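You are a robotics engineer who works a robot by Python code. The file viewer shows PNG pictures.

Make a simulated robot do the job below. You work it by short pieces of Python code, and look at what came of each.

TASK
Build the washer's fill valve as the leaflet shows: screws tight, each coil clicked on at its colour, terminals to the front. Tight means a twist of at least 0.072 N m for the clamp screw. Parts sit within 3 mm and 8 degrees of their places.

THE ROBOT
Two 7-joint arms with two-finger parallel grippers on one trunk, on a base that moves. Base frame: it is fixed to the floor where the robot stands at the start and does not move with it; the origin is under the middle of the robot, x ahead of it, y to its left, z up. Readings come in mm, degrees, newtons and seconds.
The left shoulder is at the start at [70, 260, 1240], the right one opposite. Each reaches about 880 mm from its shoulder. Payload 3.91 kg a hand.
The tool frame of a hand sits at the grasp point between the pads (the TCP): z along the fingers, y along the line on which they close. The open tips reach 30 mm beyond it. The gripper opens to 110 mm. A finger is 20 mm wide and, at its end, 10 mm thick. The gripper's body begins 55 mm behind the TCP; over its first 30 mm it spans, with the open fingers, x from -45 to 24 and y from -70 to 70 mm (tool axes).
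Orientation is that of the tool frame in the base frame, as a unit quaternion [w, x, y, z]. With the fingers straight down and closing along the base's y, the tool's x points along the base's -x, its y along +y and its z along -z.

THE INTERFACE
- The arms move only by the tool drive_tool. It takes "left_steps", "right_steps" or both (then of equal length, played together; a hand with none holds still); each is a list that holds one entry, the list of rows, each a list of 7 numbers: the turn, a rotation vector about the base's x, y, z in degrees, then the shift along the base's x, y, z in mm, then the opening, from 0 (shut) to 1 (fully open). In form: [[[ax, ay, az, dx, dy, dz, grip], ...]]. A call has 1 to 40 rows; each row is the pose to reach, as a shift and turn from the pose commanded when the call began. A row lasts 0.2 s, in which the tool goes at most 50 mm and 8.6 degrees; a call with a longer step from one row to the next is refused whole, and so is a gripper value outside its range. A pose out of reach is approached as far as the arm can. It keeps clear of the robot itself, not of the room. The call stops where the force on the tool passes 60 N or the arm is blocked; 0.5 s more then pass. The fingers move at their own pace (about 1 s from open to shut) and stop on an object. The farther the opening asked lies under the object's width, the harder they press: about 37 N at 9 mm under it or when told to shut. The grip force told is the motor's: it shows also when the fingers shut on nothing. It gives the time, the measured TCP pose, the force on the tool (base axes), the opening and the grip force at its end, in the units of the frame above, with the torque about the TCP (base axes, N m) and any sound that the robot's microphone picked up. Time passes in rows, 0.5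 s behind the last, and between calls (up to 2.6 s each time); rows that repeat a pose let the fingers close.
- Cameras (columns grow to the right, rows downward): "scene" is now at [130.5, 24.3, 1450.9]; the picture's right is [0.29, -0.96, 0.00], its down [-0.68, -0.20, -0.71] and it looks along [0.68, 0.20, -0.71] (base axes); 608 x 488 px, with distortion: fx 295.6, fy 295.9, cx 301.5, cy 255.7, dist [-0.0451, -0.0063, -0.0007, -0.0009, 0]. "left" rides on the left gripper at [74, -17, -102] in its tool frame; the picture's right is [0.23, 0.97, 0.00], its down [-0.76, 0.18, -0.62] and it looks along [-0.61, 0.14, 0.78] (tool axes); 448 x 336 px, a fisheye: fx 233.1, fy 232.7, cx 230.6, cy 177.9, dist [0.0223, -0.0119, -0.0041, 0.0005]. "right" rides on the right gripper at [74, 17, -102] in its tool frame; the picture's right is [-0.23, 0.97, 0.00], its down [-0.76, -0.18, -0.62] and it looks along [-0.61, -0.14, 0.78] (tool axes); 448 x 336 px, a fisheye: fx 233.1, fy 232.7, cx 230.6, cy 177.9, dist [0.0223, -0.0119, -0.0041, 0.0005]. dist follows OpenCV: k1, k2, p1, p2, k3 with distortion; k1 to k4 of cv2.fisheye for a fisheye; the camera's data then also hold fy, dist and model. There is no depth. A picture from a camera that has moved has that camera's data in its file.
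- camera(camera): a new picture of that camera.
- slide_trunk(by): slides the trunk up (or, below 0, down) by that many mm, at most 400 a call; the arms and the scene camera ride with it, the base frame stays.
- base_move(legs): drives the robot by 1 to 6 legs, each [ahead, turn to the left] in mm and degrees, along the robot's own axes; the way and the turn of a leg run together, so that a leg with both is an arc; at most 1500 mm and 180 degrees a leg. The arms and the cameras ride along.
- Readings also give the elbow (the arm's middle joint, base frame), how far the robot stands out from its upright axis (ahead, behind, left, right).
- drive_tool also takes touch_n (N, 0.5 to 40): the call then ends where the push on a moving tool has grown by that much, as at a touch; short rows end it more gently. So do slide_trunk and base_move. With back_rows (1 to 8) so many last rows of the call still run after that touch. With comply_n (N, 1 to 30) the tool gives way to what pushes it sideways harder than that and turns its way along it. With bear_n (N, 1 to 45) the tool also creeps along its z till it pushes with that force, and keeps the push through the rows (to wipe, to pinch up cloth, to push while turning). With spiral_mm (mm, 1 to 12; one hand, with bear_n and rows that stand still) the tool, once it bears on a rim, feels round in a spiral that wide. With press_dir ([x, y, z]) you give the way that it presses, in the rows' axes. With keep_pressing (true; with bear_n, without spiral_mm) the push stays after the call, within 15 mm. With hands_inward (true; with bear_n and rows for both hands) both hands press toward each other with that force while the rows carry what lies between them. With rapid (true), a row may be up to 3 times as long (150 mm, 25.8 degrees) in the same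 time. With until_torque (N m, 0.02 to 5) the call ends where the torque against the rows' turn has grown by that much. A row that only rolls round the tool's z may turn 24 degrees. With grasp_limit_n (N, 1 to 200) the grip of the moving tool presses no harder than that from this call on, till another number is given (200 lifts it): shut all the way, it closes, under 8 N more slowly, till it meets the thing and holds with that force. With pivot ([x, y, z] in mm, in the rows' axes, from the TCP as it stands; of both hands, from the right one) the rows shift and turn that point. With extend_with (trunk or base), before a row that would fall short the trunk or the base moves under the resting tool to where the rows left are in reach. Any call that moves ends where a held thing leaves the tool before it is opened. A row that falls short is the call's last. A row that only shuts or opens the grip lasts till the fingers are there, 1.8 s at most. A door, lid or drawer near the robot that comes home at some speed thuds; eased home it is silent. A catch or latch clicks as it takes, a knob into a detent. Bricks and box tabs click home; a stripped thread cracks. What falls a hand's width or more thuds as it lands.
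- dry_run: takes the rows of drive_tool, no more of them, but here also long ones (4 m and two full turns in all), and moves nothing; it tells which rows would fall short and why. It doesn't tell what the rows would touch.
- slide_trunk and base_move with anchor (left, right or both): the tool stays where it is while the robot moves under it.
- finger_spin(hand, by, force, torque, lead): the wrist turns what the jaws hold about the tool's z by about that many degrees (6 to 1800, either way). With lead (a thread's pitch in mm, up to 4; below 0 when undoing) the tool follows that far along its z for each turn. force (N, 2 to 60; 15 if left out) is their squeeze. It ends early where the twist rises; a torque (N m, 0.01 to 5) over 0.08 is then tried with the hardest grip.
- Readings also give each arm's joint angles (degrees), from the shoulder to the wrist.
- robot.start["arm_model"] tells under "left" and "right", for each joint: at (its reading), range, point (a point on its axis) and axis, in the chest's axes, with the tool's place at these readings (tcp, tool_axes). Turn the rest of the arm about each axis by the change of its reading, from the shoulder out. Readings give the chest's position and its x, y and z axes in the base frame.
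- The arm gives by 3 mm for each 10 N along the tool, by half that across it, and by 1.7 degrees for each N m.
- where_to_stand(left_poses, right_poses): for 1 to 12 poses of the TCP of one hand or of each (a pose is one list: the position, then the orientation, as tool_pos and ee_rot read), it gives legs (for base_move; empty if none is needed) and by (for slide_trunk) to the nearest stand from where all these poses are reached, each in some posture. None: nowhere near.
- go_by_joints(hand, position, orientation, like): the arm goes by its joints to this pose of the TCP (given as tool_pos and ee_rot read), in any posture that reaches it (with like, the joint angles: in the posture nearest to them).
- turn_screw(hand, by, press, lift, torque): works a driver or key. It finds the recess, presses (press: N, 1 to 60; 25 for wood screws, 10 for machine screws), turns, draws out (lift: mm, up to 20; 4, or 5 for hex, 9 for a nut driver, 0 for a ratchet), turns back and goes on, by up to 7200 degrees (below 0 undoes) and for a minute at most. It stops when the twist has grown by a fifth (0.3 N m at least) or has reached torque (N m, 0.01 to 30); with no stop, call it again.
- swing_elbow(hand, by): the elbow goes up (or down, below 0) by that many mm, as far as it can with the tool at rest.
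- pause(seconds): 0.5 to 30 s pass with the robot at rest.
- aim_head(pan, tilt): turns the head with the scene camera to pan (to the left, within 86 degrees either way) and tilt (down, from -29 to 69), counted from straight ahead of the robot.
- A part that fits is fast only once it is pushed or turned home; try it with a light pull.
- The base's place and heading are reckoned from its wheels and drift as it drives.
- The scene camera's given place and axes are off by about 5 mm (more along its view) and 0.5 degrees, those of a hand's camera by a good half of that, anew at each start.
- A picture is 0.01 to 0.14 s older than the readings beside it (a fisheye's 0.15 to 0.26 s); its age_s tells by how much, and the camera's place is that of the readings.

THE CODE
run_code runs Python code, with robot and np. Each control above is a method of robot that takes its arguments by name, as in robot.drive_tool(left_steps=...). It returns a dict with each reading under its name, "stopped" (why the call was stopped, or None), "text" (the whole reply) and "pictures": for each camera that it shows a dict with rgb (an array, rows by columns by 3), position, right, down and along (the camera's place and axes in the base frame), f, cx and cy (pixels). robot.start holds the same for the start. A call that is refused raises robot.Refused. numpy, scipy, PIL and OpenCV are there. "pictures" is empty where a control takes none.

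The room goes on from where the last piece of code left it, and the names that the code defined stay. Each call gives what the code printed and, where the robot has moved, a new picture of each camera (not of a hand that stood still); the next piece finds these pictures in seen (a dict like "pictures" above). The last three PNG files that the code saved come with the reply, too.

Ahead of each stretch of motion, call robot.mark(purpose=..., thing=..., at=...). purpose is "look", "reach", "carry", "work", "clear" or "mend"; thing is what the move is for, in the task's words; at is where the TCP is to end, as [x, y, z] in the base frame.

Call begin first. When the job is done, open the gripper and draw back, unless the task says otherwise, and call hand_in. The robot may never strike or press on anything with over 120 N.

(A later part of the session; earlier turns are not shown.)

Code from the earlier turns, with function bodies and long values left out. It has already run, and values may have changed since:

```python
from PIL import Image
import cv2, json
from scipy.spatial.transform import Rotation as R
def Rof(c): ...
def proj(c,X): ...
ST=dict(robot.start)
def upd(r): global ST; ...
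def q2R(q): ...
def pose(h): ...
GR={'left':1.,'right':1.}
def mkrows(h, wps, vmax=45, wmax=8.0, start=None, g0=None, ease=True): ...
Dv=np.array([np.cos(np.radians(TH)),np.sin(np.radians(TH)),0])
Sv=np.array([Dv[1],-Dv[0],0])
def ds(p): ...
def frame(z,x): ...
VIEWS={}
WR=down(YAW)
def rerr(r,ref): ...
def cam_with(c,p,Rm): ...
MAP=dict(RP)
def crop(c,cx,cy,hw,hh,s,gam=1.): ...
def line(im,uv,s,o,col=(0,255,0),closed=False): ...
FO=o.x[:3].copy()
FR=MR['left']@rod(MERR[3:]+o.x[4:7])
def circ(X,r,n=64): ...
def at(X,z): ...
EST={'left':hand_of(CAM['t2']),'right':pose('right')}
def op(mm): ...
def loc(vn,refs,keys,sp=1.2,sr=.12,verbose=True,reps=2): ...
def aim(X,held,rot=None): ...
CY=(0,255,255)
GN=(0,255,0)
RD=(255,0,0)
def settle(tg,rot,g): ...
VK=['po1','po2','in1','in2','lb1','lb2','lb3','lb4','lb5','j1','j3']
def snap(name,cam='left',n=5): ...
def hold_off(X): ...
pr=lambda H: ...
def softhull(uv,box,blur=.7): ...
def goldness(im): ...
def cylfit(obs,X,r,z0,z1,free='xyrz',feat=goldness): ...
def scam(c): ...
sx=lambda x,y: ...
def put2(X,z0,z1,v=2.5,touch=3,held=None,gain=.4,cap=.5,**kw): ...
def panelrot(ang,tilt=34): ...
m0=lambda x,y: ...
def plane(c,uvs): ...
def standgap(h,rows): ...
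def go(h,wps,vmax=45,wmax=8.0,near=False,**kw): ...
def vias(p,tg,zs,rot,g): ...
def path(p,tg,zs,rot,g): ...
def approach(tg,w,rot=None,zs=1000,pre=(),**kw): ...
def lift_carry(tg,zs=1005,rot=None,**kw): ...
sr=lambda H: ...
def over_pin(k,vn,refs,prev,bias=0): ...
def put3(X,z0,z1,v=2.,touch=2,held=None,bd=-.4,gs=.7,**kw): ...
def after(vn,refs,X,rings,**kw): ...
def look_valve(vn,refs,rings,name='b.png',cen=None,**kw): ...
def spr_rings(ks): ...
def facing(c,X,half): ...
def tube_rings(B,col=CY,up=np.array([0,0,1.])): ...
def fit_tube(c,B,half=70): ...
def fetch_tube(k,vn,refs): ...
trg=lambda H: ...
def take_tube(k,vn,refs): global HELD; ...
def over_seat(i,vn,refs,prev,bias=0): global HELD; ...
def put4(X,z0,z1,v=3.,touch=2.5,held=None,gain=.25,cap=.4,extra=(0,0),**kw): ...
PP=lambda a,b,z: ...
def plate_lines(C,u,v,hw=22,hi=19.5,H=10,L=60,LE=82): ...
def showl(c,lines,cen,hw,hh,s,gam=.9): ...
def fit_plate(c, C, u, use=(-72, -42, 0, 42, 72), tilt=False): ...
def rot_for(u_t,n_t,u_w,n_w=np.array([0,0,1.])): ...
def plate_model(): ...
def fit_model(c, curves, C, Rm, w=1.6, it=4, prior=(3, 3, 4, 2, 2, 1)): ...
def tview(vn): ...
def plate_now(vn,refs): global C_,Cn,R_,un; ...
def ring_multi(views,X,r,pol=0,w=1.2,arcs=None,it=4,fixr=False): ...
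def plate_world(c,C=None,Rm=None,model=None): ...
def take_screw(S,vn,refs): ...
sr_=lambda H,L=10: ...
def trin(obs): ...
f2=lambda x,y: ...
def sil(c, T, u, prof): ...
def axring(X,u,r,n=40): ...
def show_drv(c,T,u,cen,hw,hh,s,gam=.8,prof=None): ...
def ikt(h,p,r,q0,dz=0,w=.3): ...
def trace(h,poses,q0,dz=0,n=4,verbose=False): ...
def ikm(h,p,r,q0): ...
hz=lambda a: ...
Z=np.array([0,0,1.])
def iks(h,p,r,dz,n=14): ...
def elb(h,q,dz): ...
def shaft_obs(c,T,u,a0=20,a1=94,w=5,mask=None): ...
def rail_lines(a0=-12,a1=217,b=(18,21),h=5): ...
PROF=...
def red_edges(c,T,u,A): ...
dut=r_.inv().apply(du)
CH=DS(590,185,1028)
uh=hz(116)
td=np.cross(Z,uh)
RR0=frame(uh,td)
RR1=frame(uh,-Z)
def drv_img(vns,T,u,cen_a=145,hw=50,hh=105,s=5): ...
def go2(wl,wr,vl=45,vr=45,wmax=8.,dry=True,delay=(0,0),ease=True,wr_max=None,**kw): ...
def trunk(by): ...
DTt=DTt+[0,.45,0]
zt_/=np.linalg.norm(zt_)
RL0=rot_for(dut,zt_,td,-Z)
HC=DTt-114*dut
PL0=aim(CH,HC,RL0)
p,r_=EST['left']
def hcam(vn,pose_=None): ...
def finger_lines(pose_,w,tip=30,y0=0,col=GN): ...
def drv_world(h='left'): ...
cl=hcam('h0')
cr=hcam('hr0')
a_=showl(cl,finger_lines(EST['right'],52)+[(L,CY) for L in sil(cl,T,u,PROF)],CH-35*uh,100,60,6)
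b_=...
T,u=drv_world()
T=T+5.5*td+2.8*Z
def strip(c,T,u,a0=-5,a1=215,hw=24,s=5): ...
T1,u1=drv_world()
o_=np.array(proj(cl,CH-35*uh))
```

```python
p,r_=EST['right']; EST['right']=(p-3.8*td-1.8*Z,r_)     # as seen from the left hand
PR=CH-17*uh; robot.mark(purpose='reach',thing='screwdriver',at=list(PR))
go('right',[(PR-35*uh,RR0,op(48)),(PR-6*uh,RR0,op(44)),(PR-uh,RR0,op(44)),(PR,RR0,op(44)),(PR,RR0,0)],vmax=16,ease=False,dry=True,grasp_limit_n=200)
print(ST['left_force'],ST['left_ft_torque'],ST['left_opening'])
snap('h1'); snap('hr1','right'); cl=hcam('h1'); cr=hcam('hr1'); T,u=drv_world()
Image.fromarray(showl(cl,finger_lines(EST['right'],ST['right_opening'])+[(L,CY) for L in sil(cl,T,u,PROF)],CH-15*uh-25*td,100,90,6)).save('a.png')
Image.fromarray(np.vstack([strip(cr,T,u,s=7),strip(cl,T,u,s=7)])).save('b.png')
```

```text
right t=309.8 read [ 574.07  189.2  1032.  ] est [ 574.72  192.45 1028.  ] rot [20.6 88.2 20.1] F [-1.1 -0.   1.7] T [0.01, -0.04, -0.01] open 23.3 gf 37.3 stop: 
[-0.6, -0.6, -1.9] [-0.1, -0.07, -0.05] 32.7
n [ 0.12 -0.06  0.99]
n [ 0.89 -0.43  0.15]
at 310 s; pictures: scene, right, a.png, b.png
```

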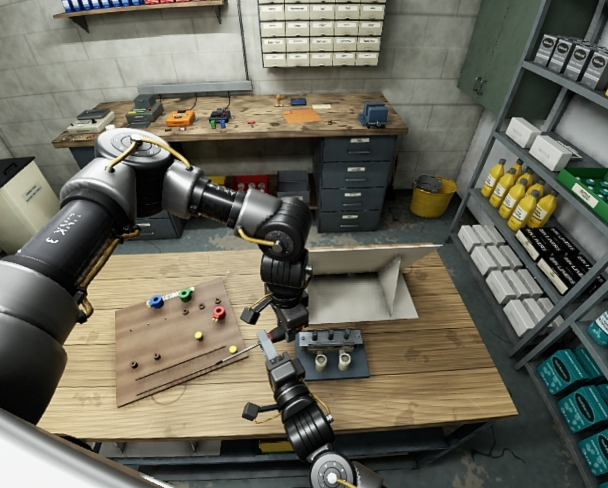

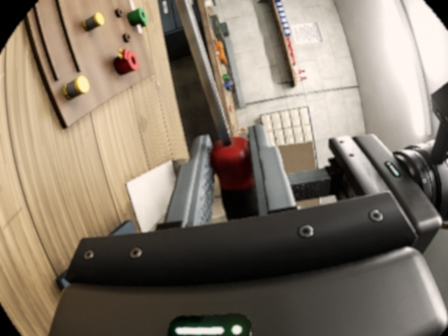

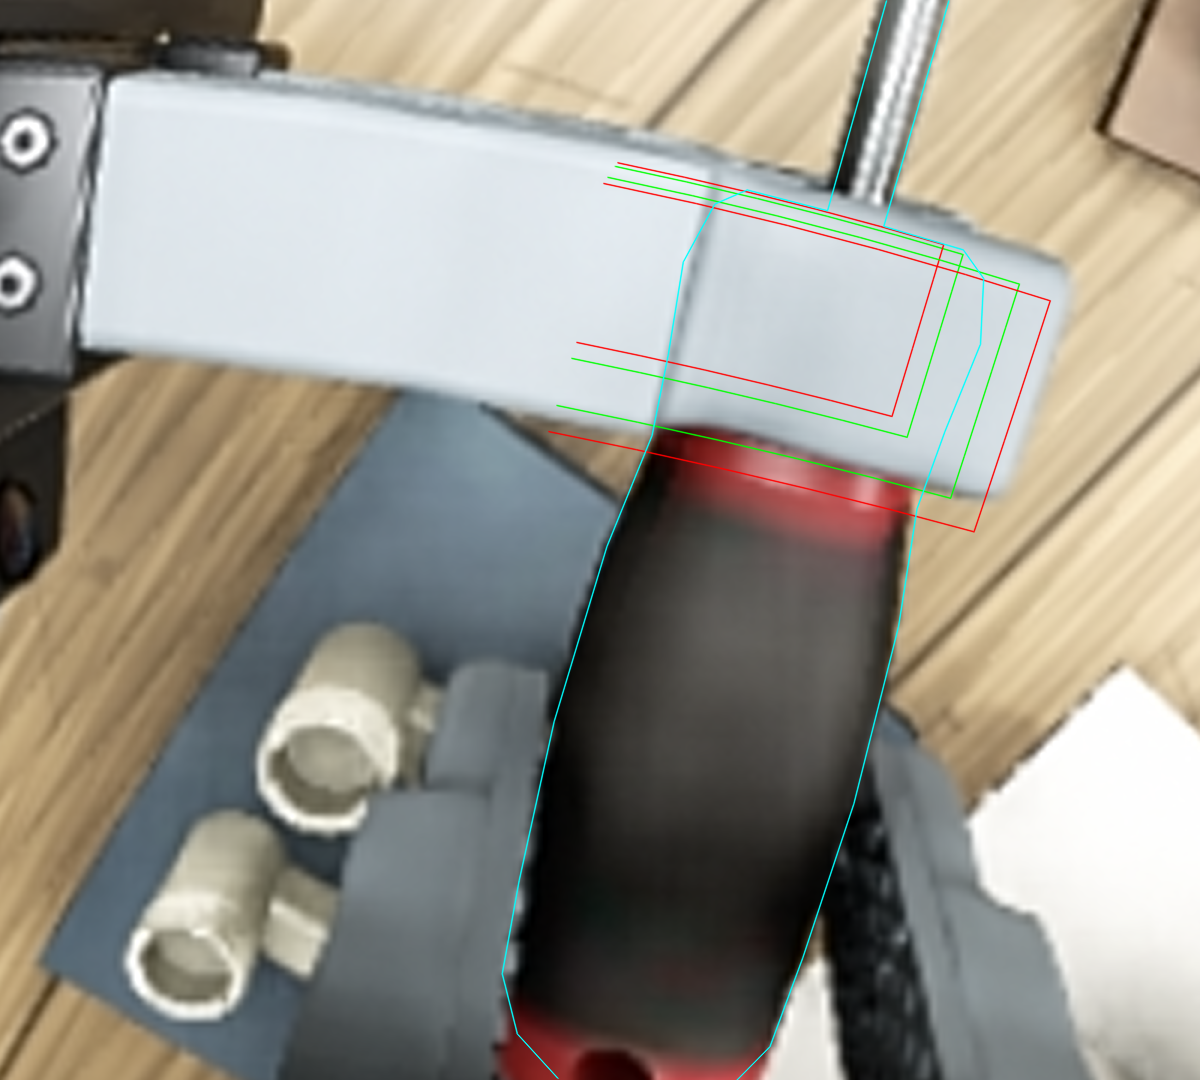

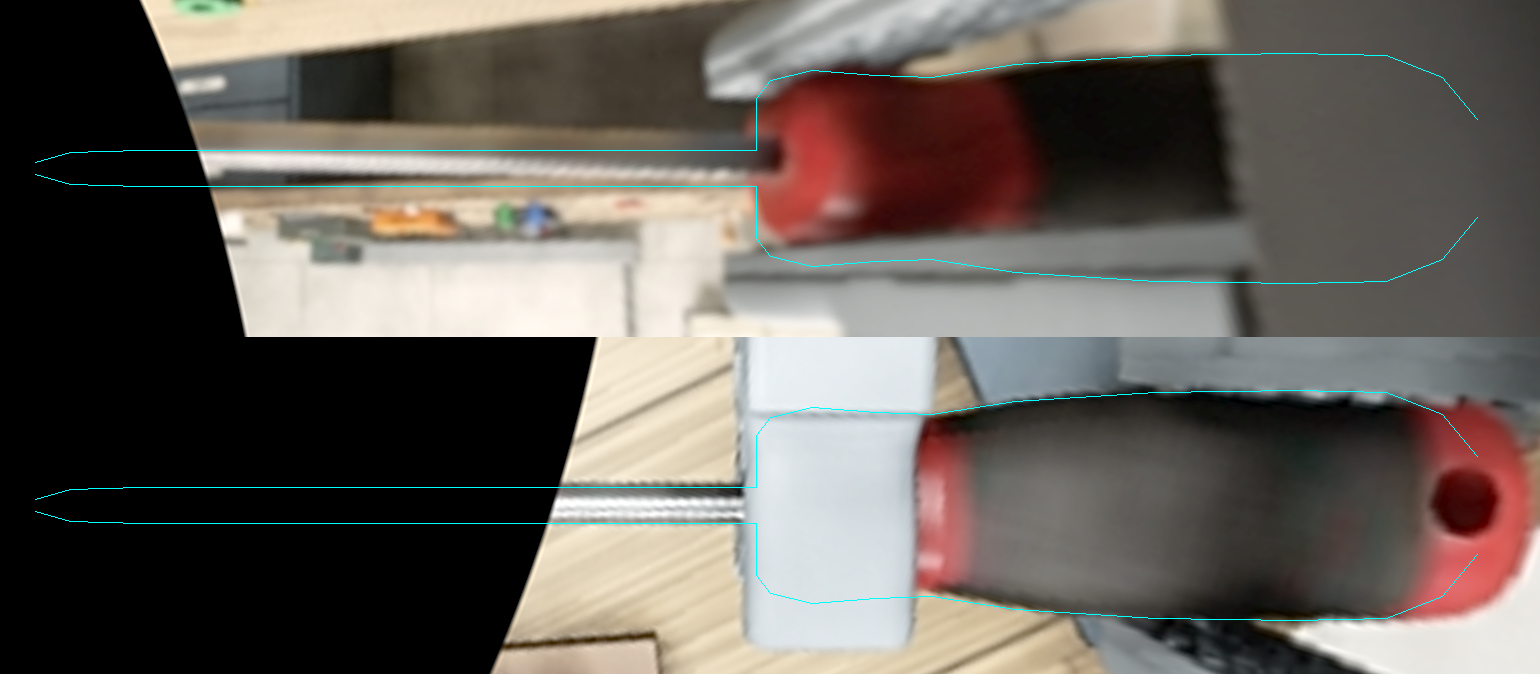

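```python
CV=CH+2.5*td; EST['right']=(CV-15.5*uh,EST['right'][1]); PR=EST['right'][0].copy()
RL2=R.from_euler('z',-4,degrees=True)*WR; HB=np.array([0,.6,0.])
p,r_=EST['left']; over=aim(at(CV,1169),HB,RL2)
robot.mark(purpose='reach',thing='screwdriver',at=list(aim(at(CV,1028-111.5+172),HB,RL2)))
go2([(p,r_,op(48)),(p+[0,0,10],r_,op(48)),(at(p,1150),r_,op(48)),(at(p*.7+over*.3,1169),R.from_rotvec((RL2*r_.inv()).as_rotvec()*.25)*r_,op(48)),(over,RL2,op(48))],[(PR,RR1,0)],vl=34,delay=(0,5),wr_max=13)
snap('h2'); snap('hr2','right'); snap('S9','scene'); cl=hcam('h2'); cr=hcam('hr2'); T,u=CV-111.5*Z,-Z
Image.fromarray(showl(cl,finger_lines(EST['right'],ST['right_opening'])+[(L,CY) for L in sil(cl,T,u,PROF)]+[(axring(T-a*u,u,r),CY) for a,r in((193,16.2),(206,7))],CV+20*Z,50,70,8)).save('a.png')
Image.fromarray(np.vstack([strip(cr,T,u,s=7),strip(cl,T,u,s=7),strip(scam(VIEWS['S9']),T,u,s=7)])).save('b.png')
```

```text
left t=313.3 read [ 589.13  182.66 1169.4 ] est [ 588.31  182.71 1169.  ] rot err [ 0.4 -0.1 -0.4] F [ 0.5  0.  -1.5] open 48.3 gf 0.1 [109.3, 29.1, -115.3, 127.3, -67.9, 4.5, 109.9]
right t=313.3 read [ 573.85  189.21 1029.  ] est [ 574.97  189.55 1028.  ] rot err [ 0.1 -0.2  0.3] F [-0.5 -1.2  0. ] open 23.2 gf 37.4 [25.8, -0.8, -97.7, 82.7, 48.1, -13.7, 24.2]
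None [] [208.8, -168.5, 1421.6]
n [-0.29 -0.96  0.  ]
n [ 0.98 -0.19 -0.  ]
n [-0.22 -0.98  0.  ]
at 313 s; pictures: scene, right, left, a.png, b.png
```

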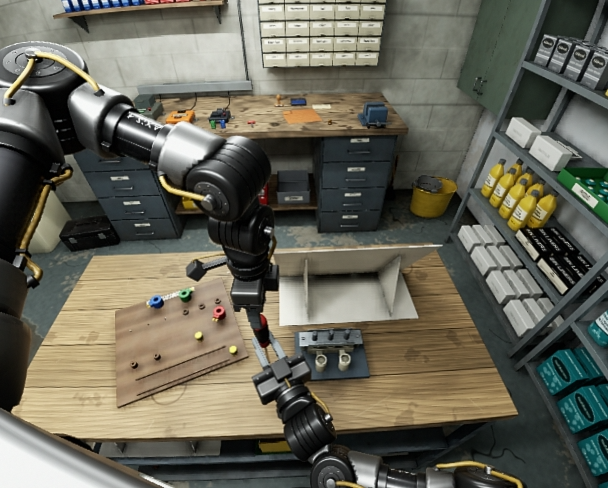

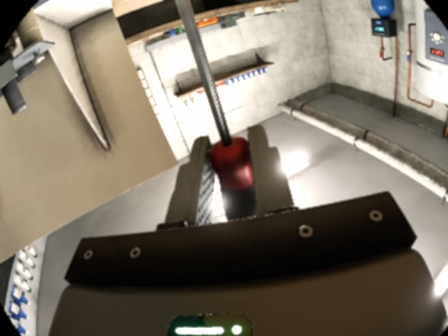

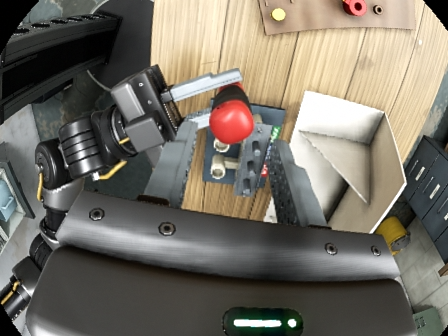

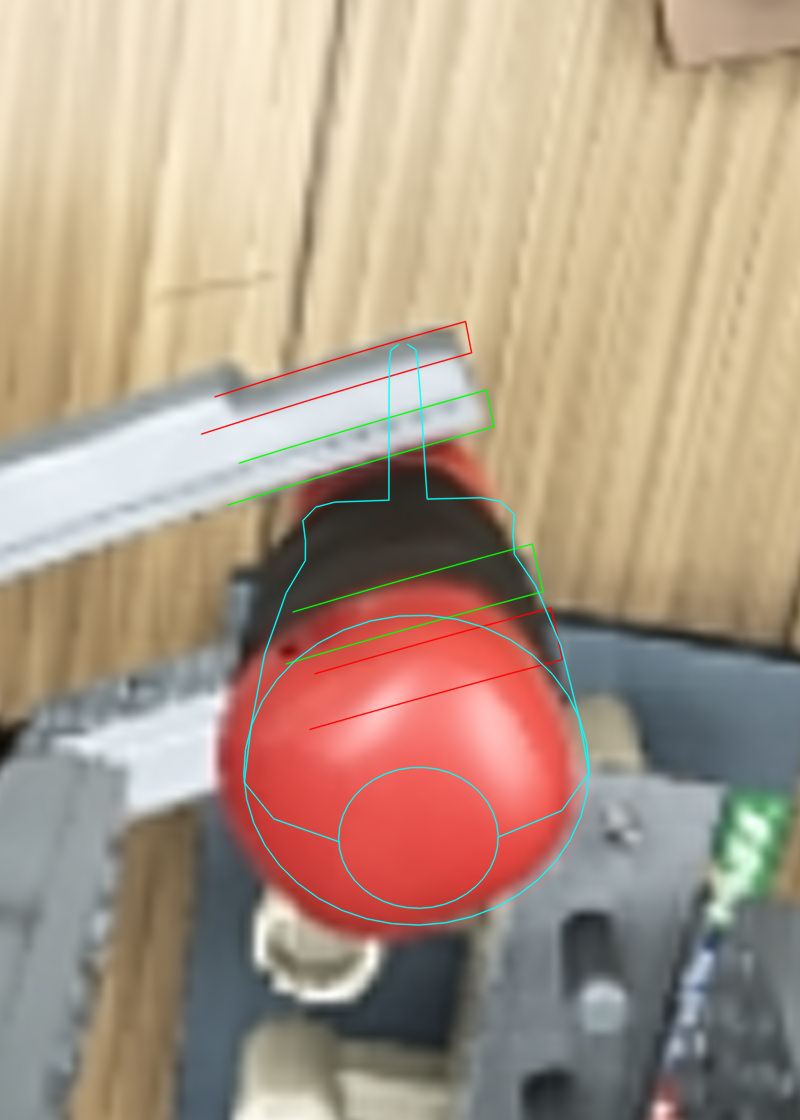

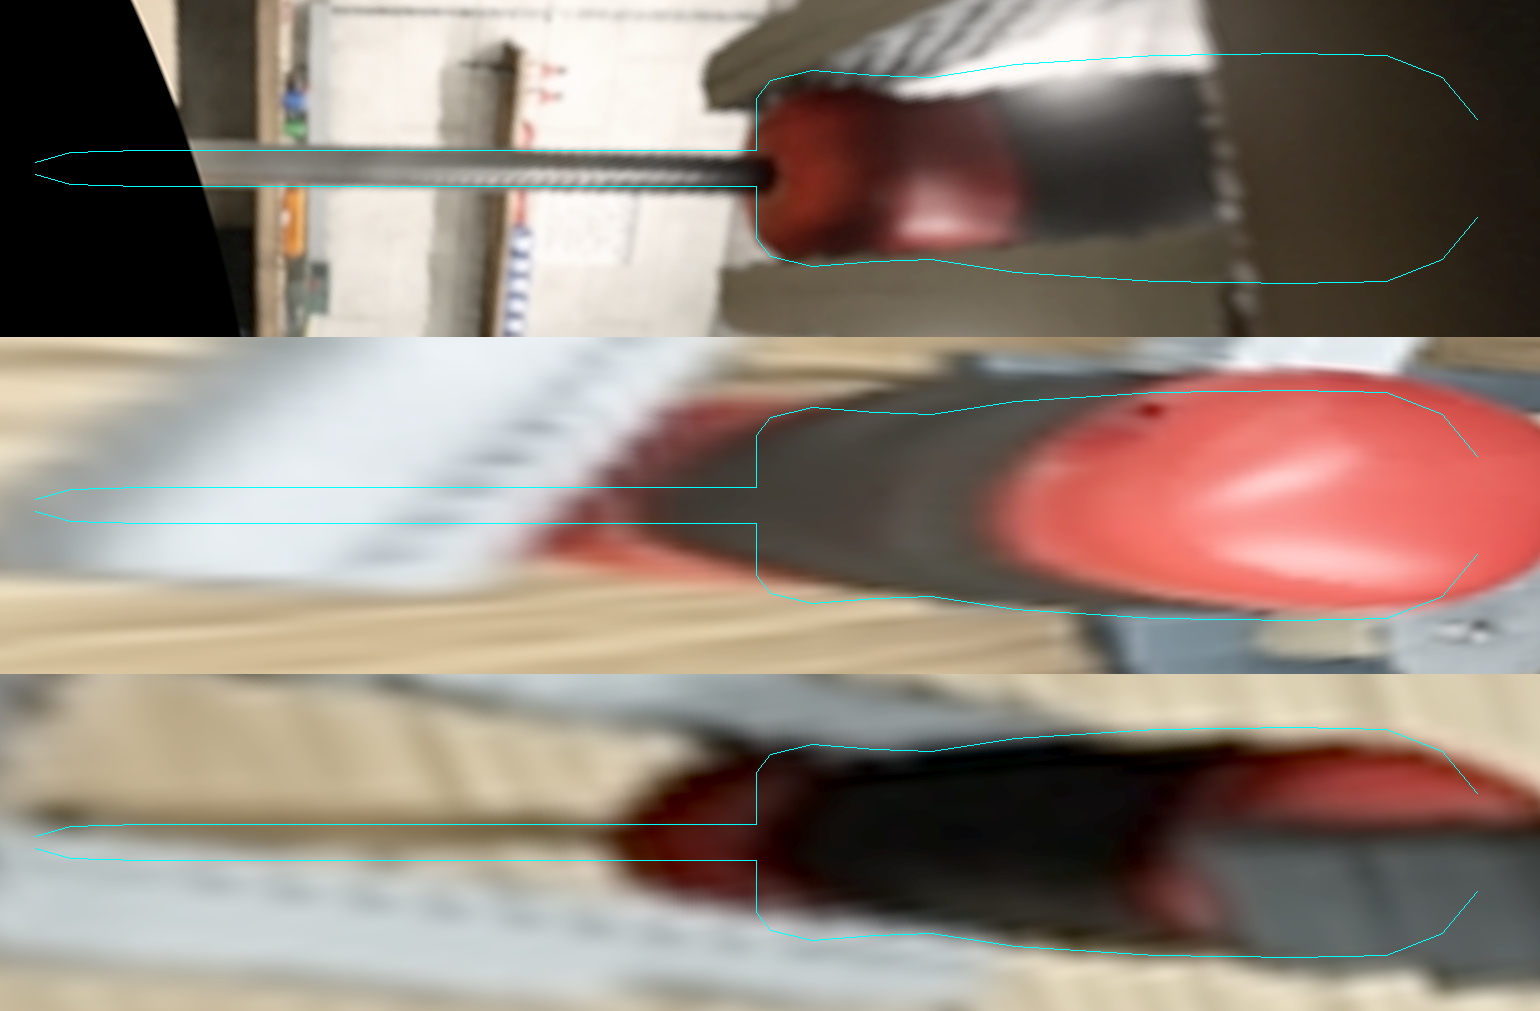

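```python
upv=Z-.007*Dv-.011*Sv; upv/=np.linalg.norm(upv)
G=CV-1.5*Dv-.4*Sv+60.5*upv; RL3=frame(-upv,RL2.apply([1,0,0])); tg=aim(G,HB,RL3)
go('left',[(tg+55*upv,RL3,op(46)),(tg+8*upv,RL3,op(44)),(tg+2*upv,RL3,op(44)),(tg,RL3,op(44)),(tg,RL3,0)],vmax=18,ease=False,dry=True)
print('right F',ST['right_force'],ST['right_ft_torque'],ST['right_opening'])
snap('h3'); snap('hr3','right'); c=tview('h3'); T,u=np.array([0,.55,172.]),Z
Image.fromarray(showl(c,[(L,CY) for L in sil(c,T,u,PROF)]+[(axring(T-a*u,u,r),CY) for a,r in((193,16.2),(111,13))],T-150*u,55,85,7)).save('a.png')
Image.fromarray(np.vstack([strip(hcam(v_),CV-111.5*Z,-Z,s=7) for v_ in('hr2','hr3')])).save('b.png')
```

```text
left t=315.8 read [ 587.91  181.7  1088.9 ] est [ 586.38  181.65 1088.49] rot [-0.6  0.5 -4.4] F [ 1.   0.9 -0.6] T [0.0, -0.04, 0.02] open 32.8 gf 37.0 stop: 
right F [-1.1, -1.1, 0.7] [-0.01, -0.01, 0.03] 23.2
n [-0.29 -0.96  0.  ]
n [-0.29 -0.96  0.  ]
at 316 s; pictures: scene, right, left, a.png, b.png
```

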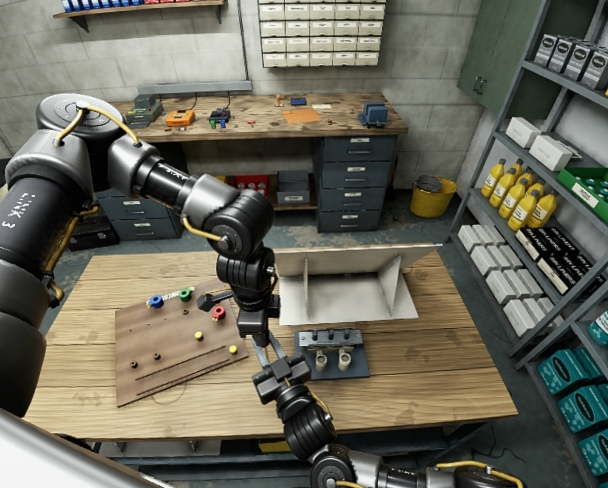

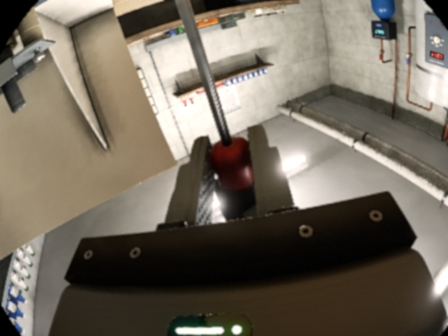

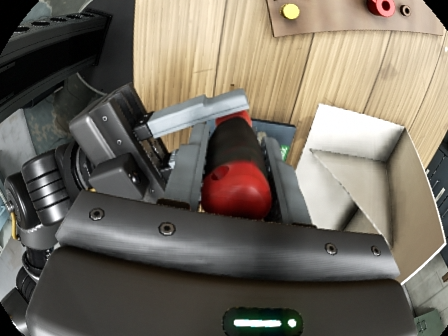

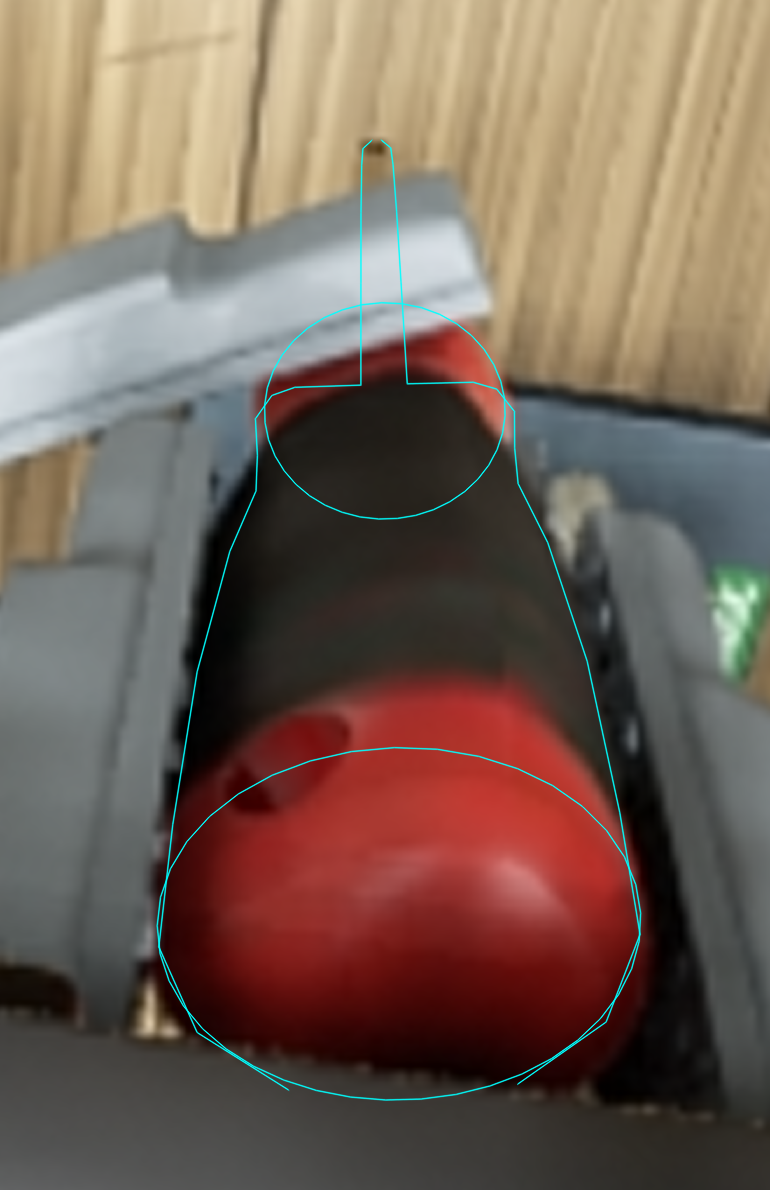

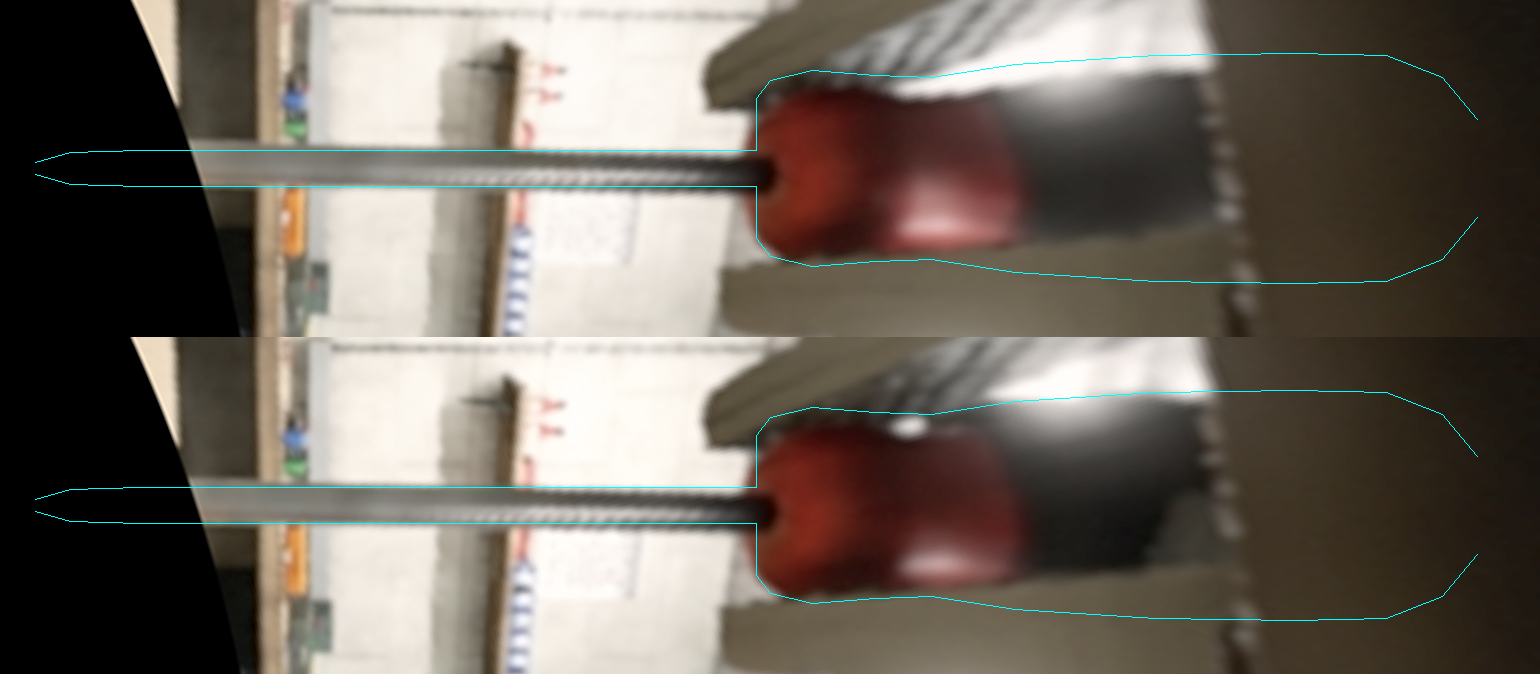

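```python
TRANSFER=dict(left=EST['left'],right=EST['right'],rread=pose('right'))
HELD=np.array([0,.55,172.]); HD1=at(MAP['po1'],927.9); HD2=at(MAP['po2'],928.0)
p,r_=EST['left']; pr_,rr_=EST['right']; tg=aim(HD1+[0,0,9],HELD)
robot.mark(purpose='carry',thing='screwdriver',at=list(tg))
go2([(p+[0,0,15]+5*uh,r_,0),(at(p*.6+tg*.4,1128),WR,0),(at(tg,1126)-8*Sv,WR,0)]+settle(tg,WR,0),[(pr_,rr_,op(50)),(pr_-85*uh,rr_,op(50))],vl=30,vr=25,delay=(4,0),ease=False)
snap('d0'); VIEWS['d0']['extra']=[np.r_[axring(HELD-205*Z,Z,18),axring(HELD-103*Z,Z,16)],np.r_[axring(HELD-103*Z,Z,4),axring(HELD,Z,4)]]
c=loc('d0',['v0','v14','v42','v53','v56'],[k for k in VK if k[:2]!='po']); Tn=hold_off(HD1); p,r_=EST['left']; u=r_.apply(Z)
Image.fromarray(showl(c,[(L,CY) for L in sil(c,Tn,u,PROF)]+[(circ(HD1,4),RD)],Tn+[0,0,15],24,30,18)).save('a.png')
```

```text
left t=319.3 read [ 649.17  272.78 1109.8 ] est [ 648.4   273.29 1108.9 ] rot err [-0.1 -0.1 -0.3] F [ 0.9  0.2 -0.8] open 32.8 gf 37.0 [100.3, 16.5, -117.1, 101.1, -64.5, 5.2, 102.1]
right t=319.3 read [ 497.51  225.59 1031.6 ] est [ 498.58  226.81 1028.  ] rot err [ 0.2 -0.2  0.3] F [-0.7  0.4  0.4] open 50.0 gf 0.2 [21.4, 8.1, -103.0, 96.9, 55.6, -12.9, 15.5]
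None [] [209.9, -170.1, 1421.7]
d0 dpos [-0.8  -0.87 -0.32] drot [-0.06  0.02  0.  ] sd [0.22 0.26 0.05] patches [57, 48, 54, 75, 77] res {'in1': [0.1, -0.1], 'lb1': [0.0, -0.1], 'lb2': [0.0, 0.1], 'j1': [0.4, 0.2]}
   hand [ 648.65  273.48 1111.41] [-0.12 -0.07 -0.22] est was [ 648.4   273.29 1108.9 ] read [ 649.17  272.78 1109.8 ]
offset [ 0.03  0.56 11.5 ]
at 319 s; pictures: scene, right, left, a.png
```

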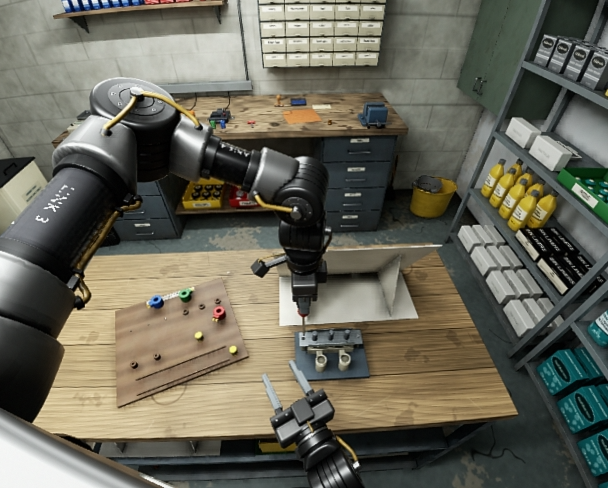

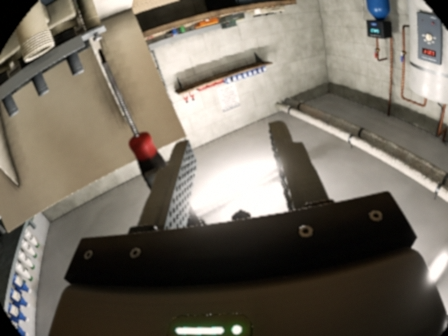

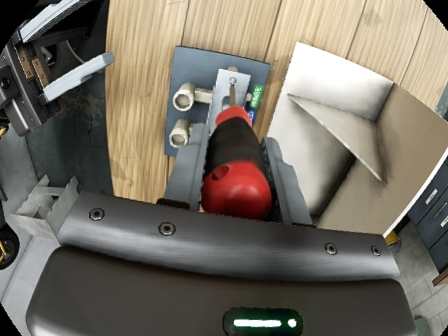

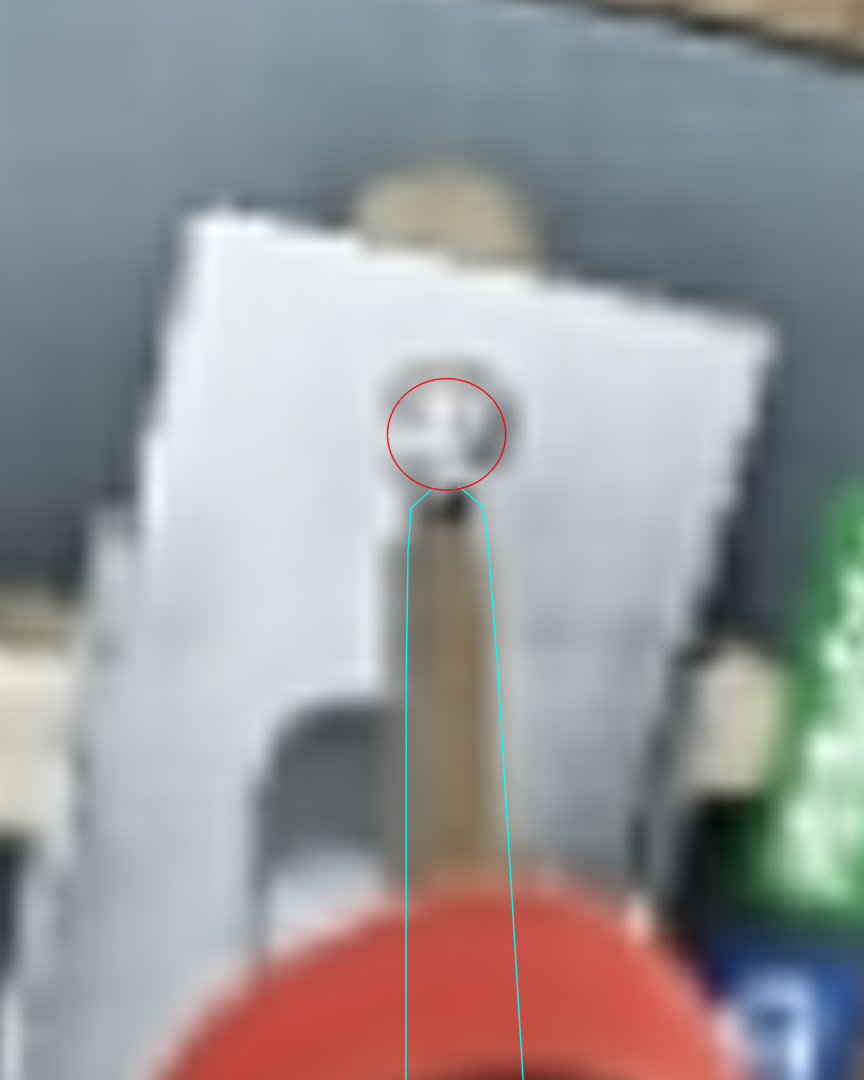

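```python
def side(vn,Tn,u,Hd,hw=26,hh=26,s=18):
    snap(vn,'right',n=8); cr=hcam(vn)
    L=[(x,CY) for x in sil(cr,Tn,u,PROF)]+[(circ(Hd,4),RD),(circ(Hd-3.2*Z,4),RD),(circ(at(Hd,920),3),GN),(np.linspace(at(Hd,900),Hd+30*Z,12),GN)]
    u0=proj(cr,Hd); raw,o=crop(cr,u0[0],u0[1]+6,hw,hh,s,.9); im=raw.copy()
    for x,col in L: line(im,proj(cr,x),s,o,col)
    print('cam',ds(cr['position']),'dist',np.linalg.norm(Hd-cr['position']).round(),'px/mm s',(proj(cr,Hd+Sv)-u0)*s,'z',(proj(cr,Hd+Z)-u0)*s,'d',(proj(cr,Hd+Dv)-u0)*s)
    Image.fromarray(np.hstack([raw,im])).save('b.png'); return cr
cr=side('dr0',Tn,u,HD1,hw=20,hh=26)
```

```text
cam [398.4  256.52 953.95] dist 252.0 px/mm s [-16.79   7.78] z [ 5.85 15.92] d [1.72 1.13]
at 319 s; pictures: b.png
```

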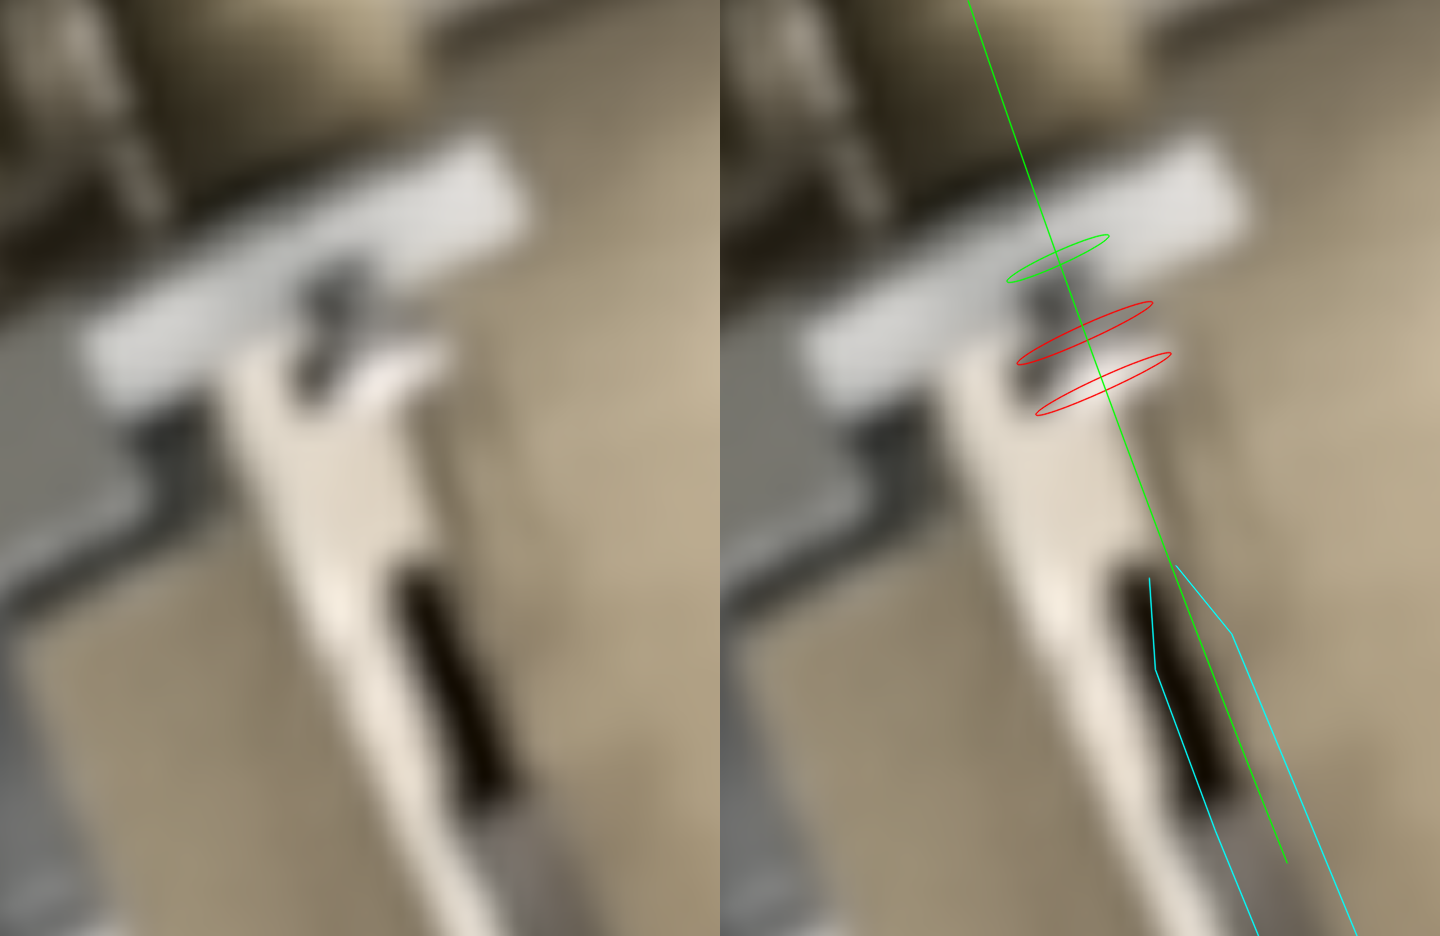

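```python
HELD=np.array([-.55,.05,172.]); p,r_=EST['left']; tg=aim(HD1+5*Z+.15*Sv,HELD,WR); print(ds(tg-p))
robot.mark(purpose='work',thing='screw',at=list(aim(HD1-7*Z,HELD,WR)))
go('left',[(tg+2*Z,WR,0),(tg,WR,0)],vmax=5,ease=False)
snap('d1'); VIEWS['d1']['extra']=VIEWS['d0']['extra']; c=loc('d1',['v0','v14','v53','v56','d0'],[k for k in VK if k[:2]!='po']); Tn=hold_off(HD1)
assert np.linalg.norm((Tn-HD1)[:2])<1.3 and 3<(Tn-HD1)[2]<9
r=upd(robot.turn_screw(hand='left',by=7200,press=10,lift=4,torque=0.11)); print(r['text']); EST['left']=pose('left')
snap('d2'); VIEWS['d2']['extra']=VIEWS['d0']['extra']
p,r_=EST['left']; Tn=hold_off(HD1); print(rerr(r_,WR),ds(r_.apply(Z))*57.3); cr=side('dr1',Tn,r_.apply(Z),HD1,hw=20,hh=26)
```

```text
[ 0.24 -0.59 -6.51]
left t=320.2 read [ 649.61  272.53 1102.5 ] est [ 648.9   272.89 1104.9 ] rot [-0.1 -0.1 -0.3] F [-0.5 -0.  -1.5] T [-0.01, 0.0, 0.0] open 32.8 gf 36.6 stop: 
d1 dpos [-0.45 -1.11  0.37] drot [-0.11  0.06  0.06] sd [0.22 0.26 0.05] patches [54, 45, 61, 65, 84] res {'in1': [0.1, 0.1], 'lb1': [0.0, -0.1], 'lb2': [0.2, -0.1], 'j1': [0.4, 0.4]}
   hand [ 649.38  272.57 1105.01] [-0.14 -0.1  -0.21] est was [ 648.9   272.89 1104.9 ] read [ 649.61  272.53 1102.5 ]
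offset [0.18 0.24 5.12]
time: 379.8
left_tool_pos: [703.7, 8.1, 1100.2]
left_ee_rot: [0.0, -0.508, 0.861, 0.004]
left_force: [-0.6, 0.0, -0.8]
left_ft_torque: [0.01, 0.02, 0.06]
left_opening: 32.8
left_grip_force: 37.2
left_joint angles: [109.6, 8.1, -138.4, 102.3, -42.7, 10.6, -123.2]
left_elbow: [617.5, 158.5, 1529.6]
right_tool_pos: [545.6, -8.4, 1029.1]
right_ee_rot: [0.64, -0.296, 0.643, 0.298]
right_force: [0.2, -0.2, -0.8]
right_ft_torque: [0.01, 0.0, 0.0]
right_opening: 50.0
right_grip_force: 0.0
right_joint angles: [21.1, 8.1, -102.8, 96.2, 55.3, -12.4, 16.0]
right_elbow: [428.5, -436.7, 1072.4]
trunk travel left (down, up): [-933.0, 7.0]
robot x, y, heading: [207.4, -167.0, 4.5]
stands out: [568.0, 284.0, 362.0, 344.0]
chest position: [209.3, -168.6, 1425.1]
chest axes: [[0.997, 0.0776, -0.0004], [-0.0776, 0.997, -0.0002], [0.0004, 0.0002, 1.0]]
head pan, tilt: [16.6, 45.0]
turned: 1048.0
offset [-0.15 -1.86  0.31]
[  0.31   0.48 127.58] [ -0.06  -0.46 -57.3 ]
cam [399.59 255.19 956.55] dist 252.0 px/mm s [-16.87   7.85] z [ 5.81 15.97] d [1.88 1.26]
at 380 s; pictures: scene, left, b.png
```

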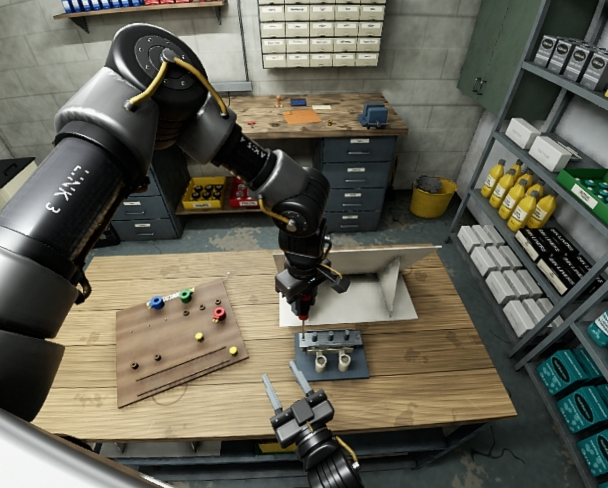

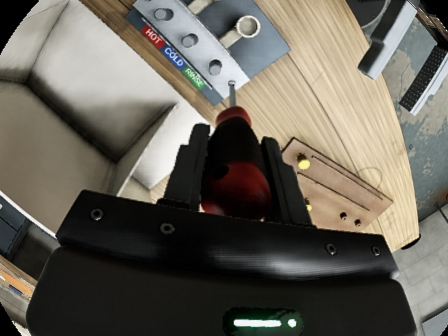

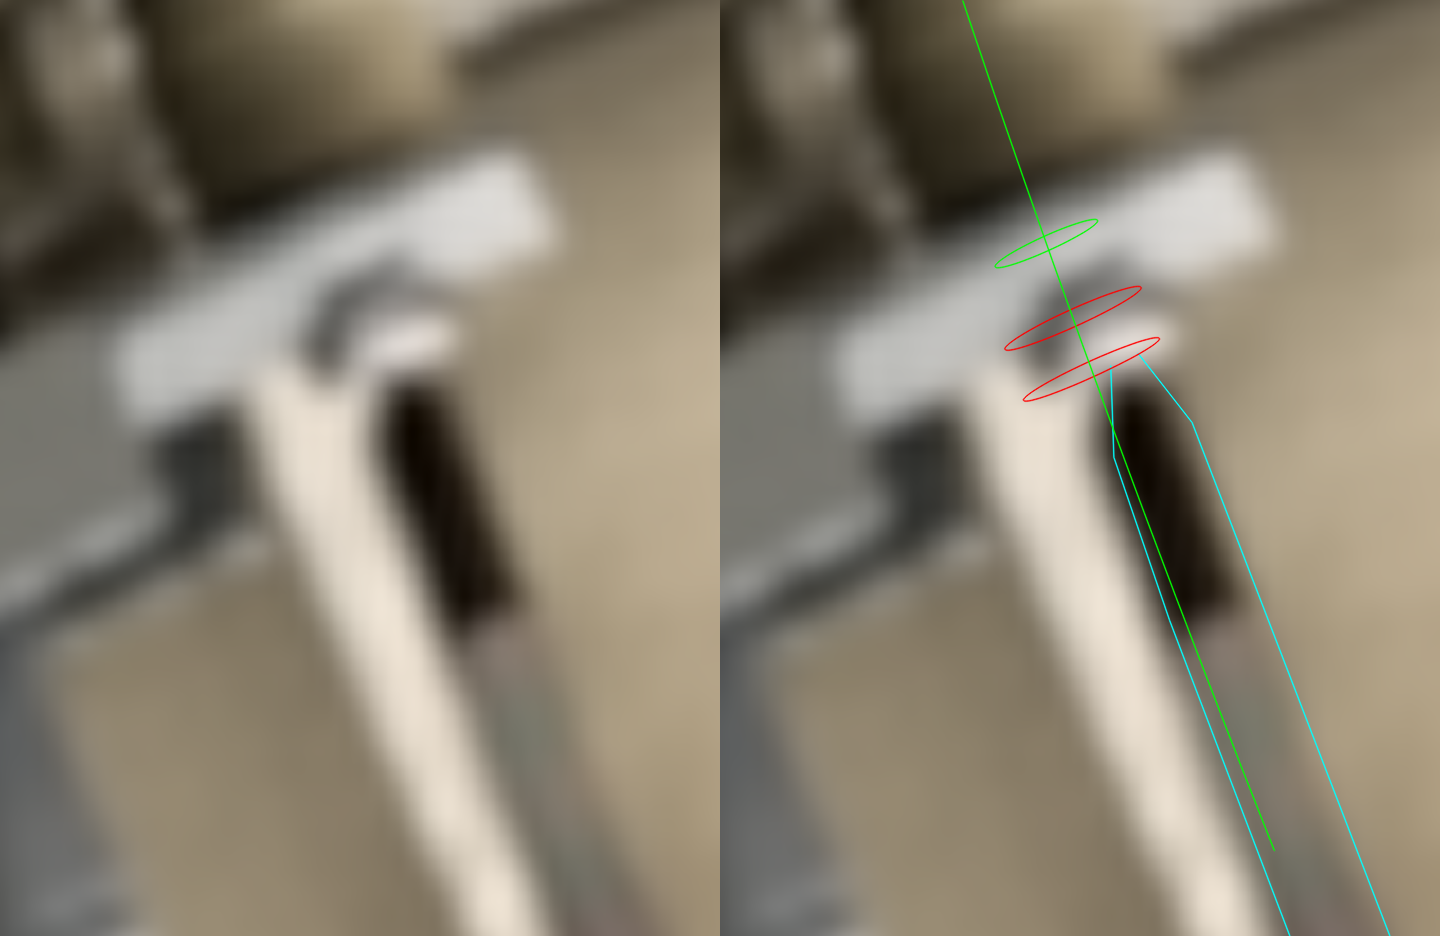

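```python
def drive(vn,Hd,tq=.11):
    r=upd(robot.turn_screw(hand='left',by=7200,press=10,lift=4,torque=tq)); EST['left']=pose('left')
    print(r['time'],r['left_joint angles'],r['left_opening'],r['left_ft_torque'],r['left_force'],r['stopped'],[l for l in r['text'].split('\n') if not l.startswith(('time','left_','right_','trunk travel','robot x','stands out','chest','head pan','left joints allow','right joints allow'))])
    p,r_=EST['left']; Tn=hold_off(Hd); print(rerr(r_,WR),'lean',ds(r_.apply(Z))[:2]*57.3); EST['right']=pose('right'); side(vn,Tn,r_.apply(Z),Hd,hw=20,hh=26); return r
r=drive('dr2',HD1)
```

```text
424.8 [98.7, 15.3, -120.9, 99.4, -60.6, 4.2, -28.8] 32.8 [-0.11, 0.18, -0.06] [-0.8, -0.8, 0.6] the twist has grown ['turned: 827.0', 'stopped: the twist has grown']
offset [-1.2  -2.03 -5.89]
[  -0.36   -0.28 -130.63] lean [-0.35 -0.09]
cam [397.84 253.68 962.1 ] dist 254.0 px/mm s [-16.73   7.91] z [ 5.72 15.77] d [2.08 1.52]
at 425 s; pictures: scene, right, left, b.png
```

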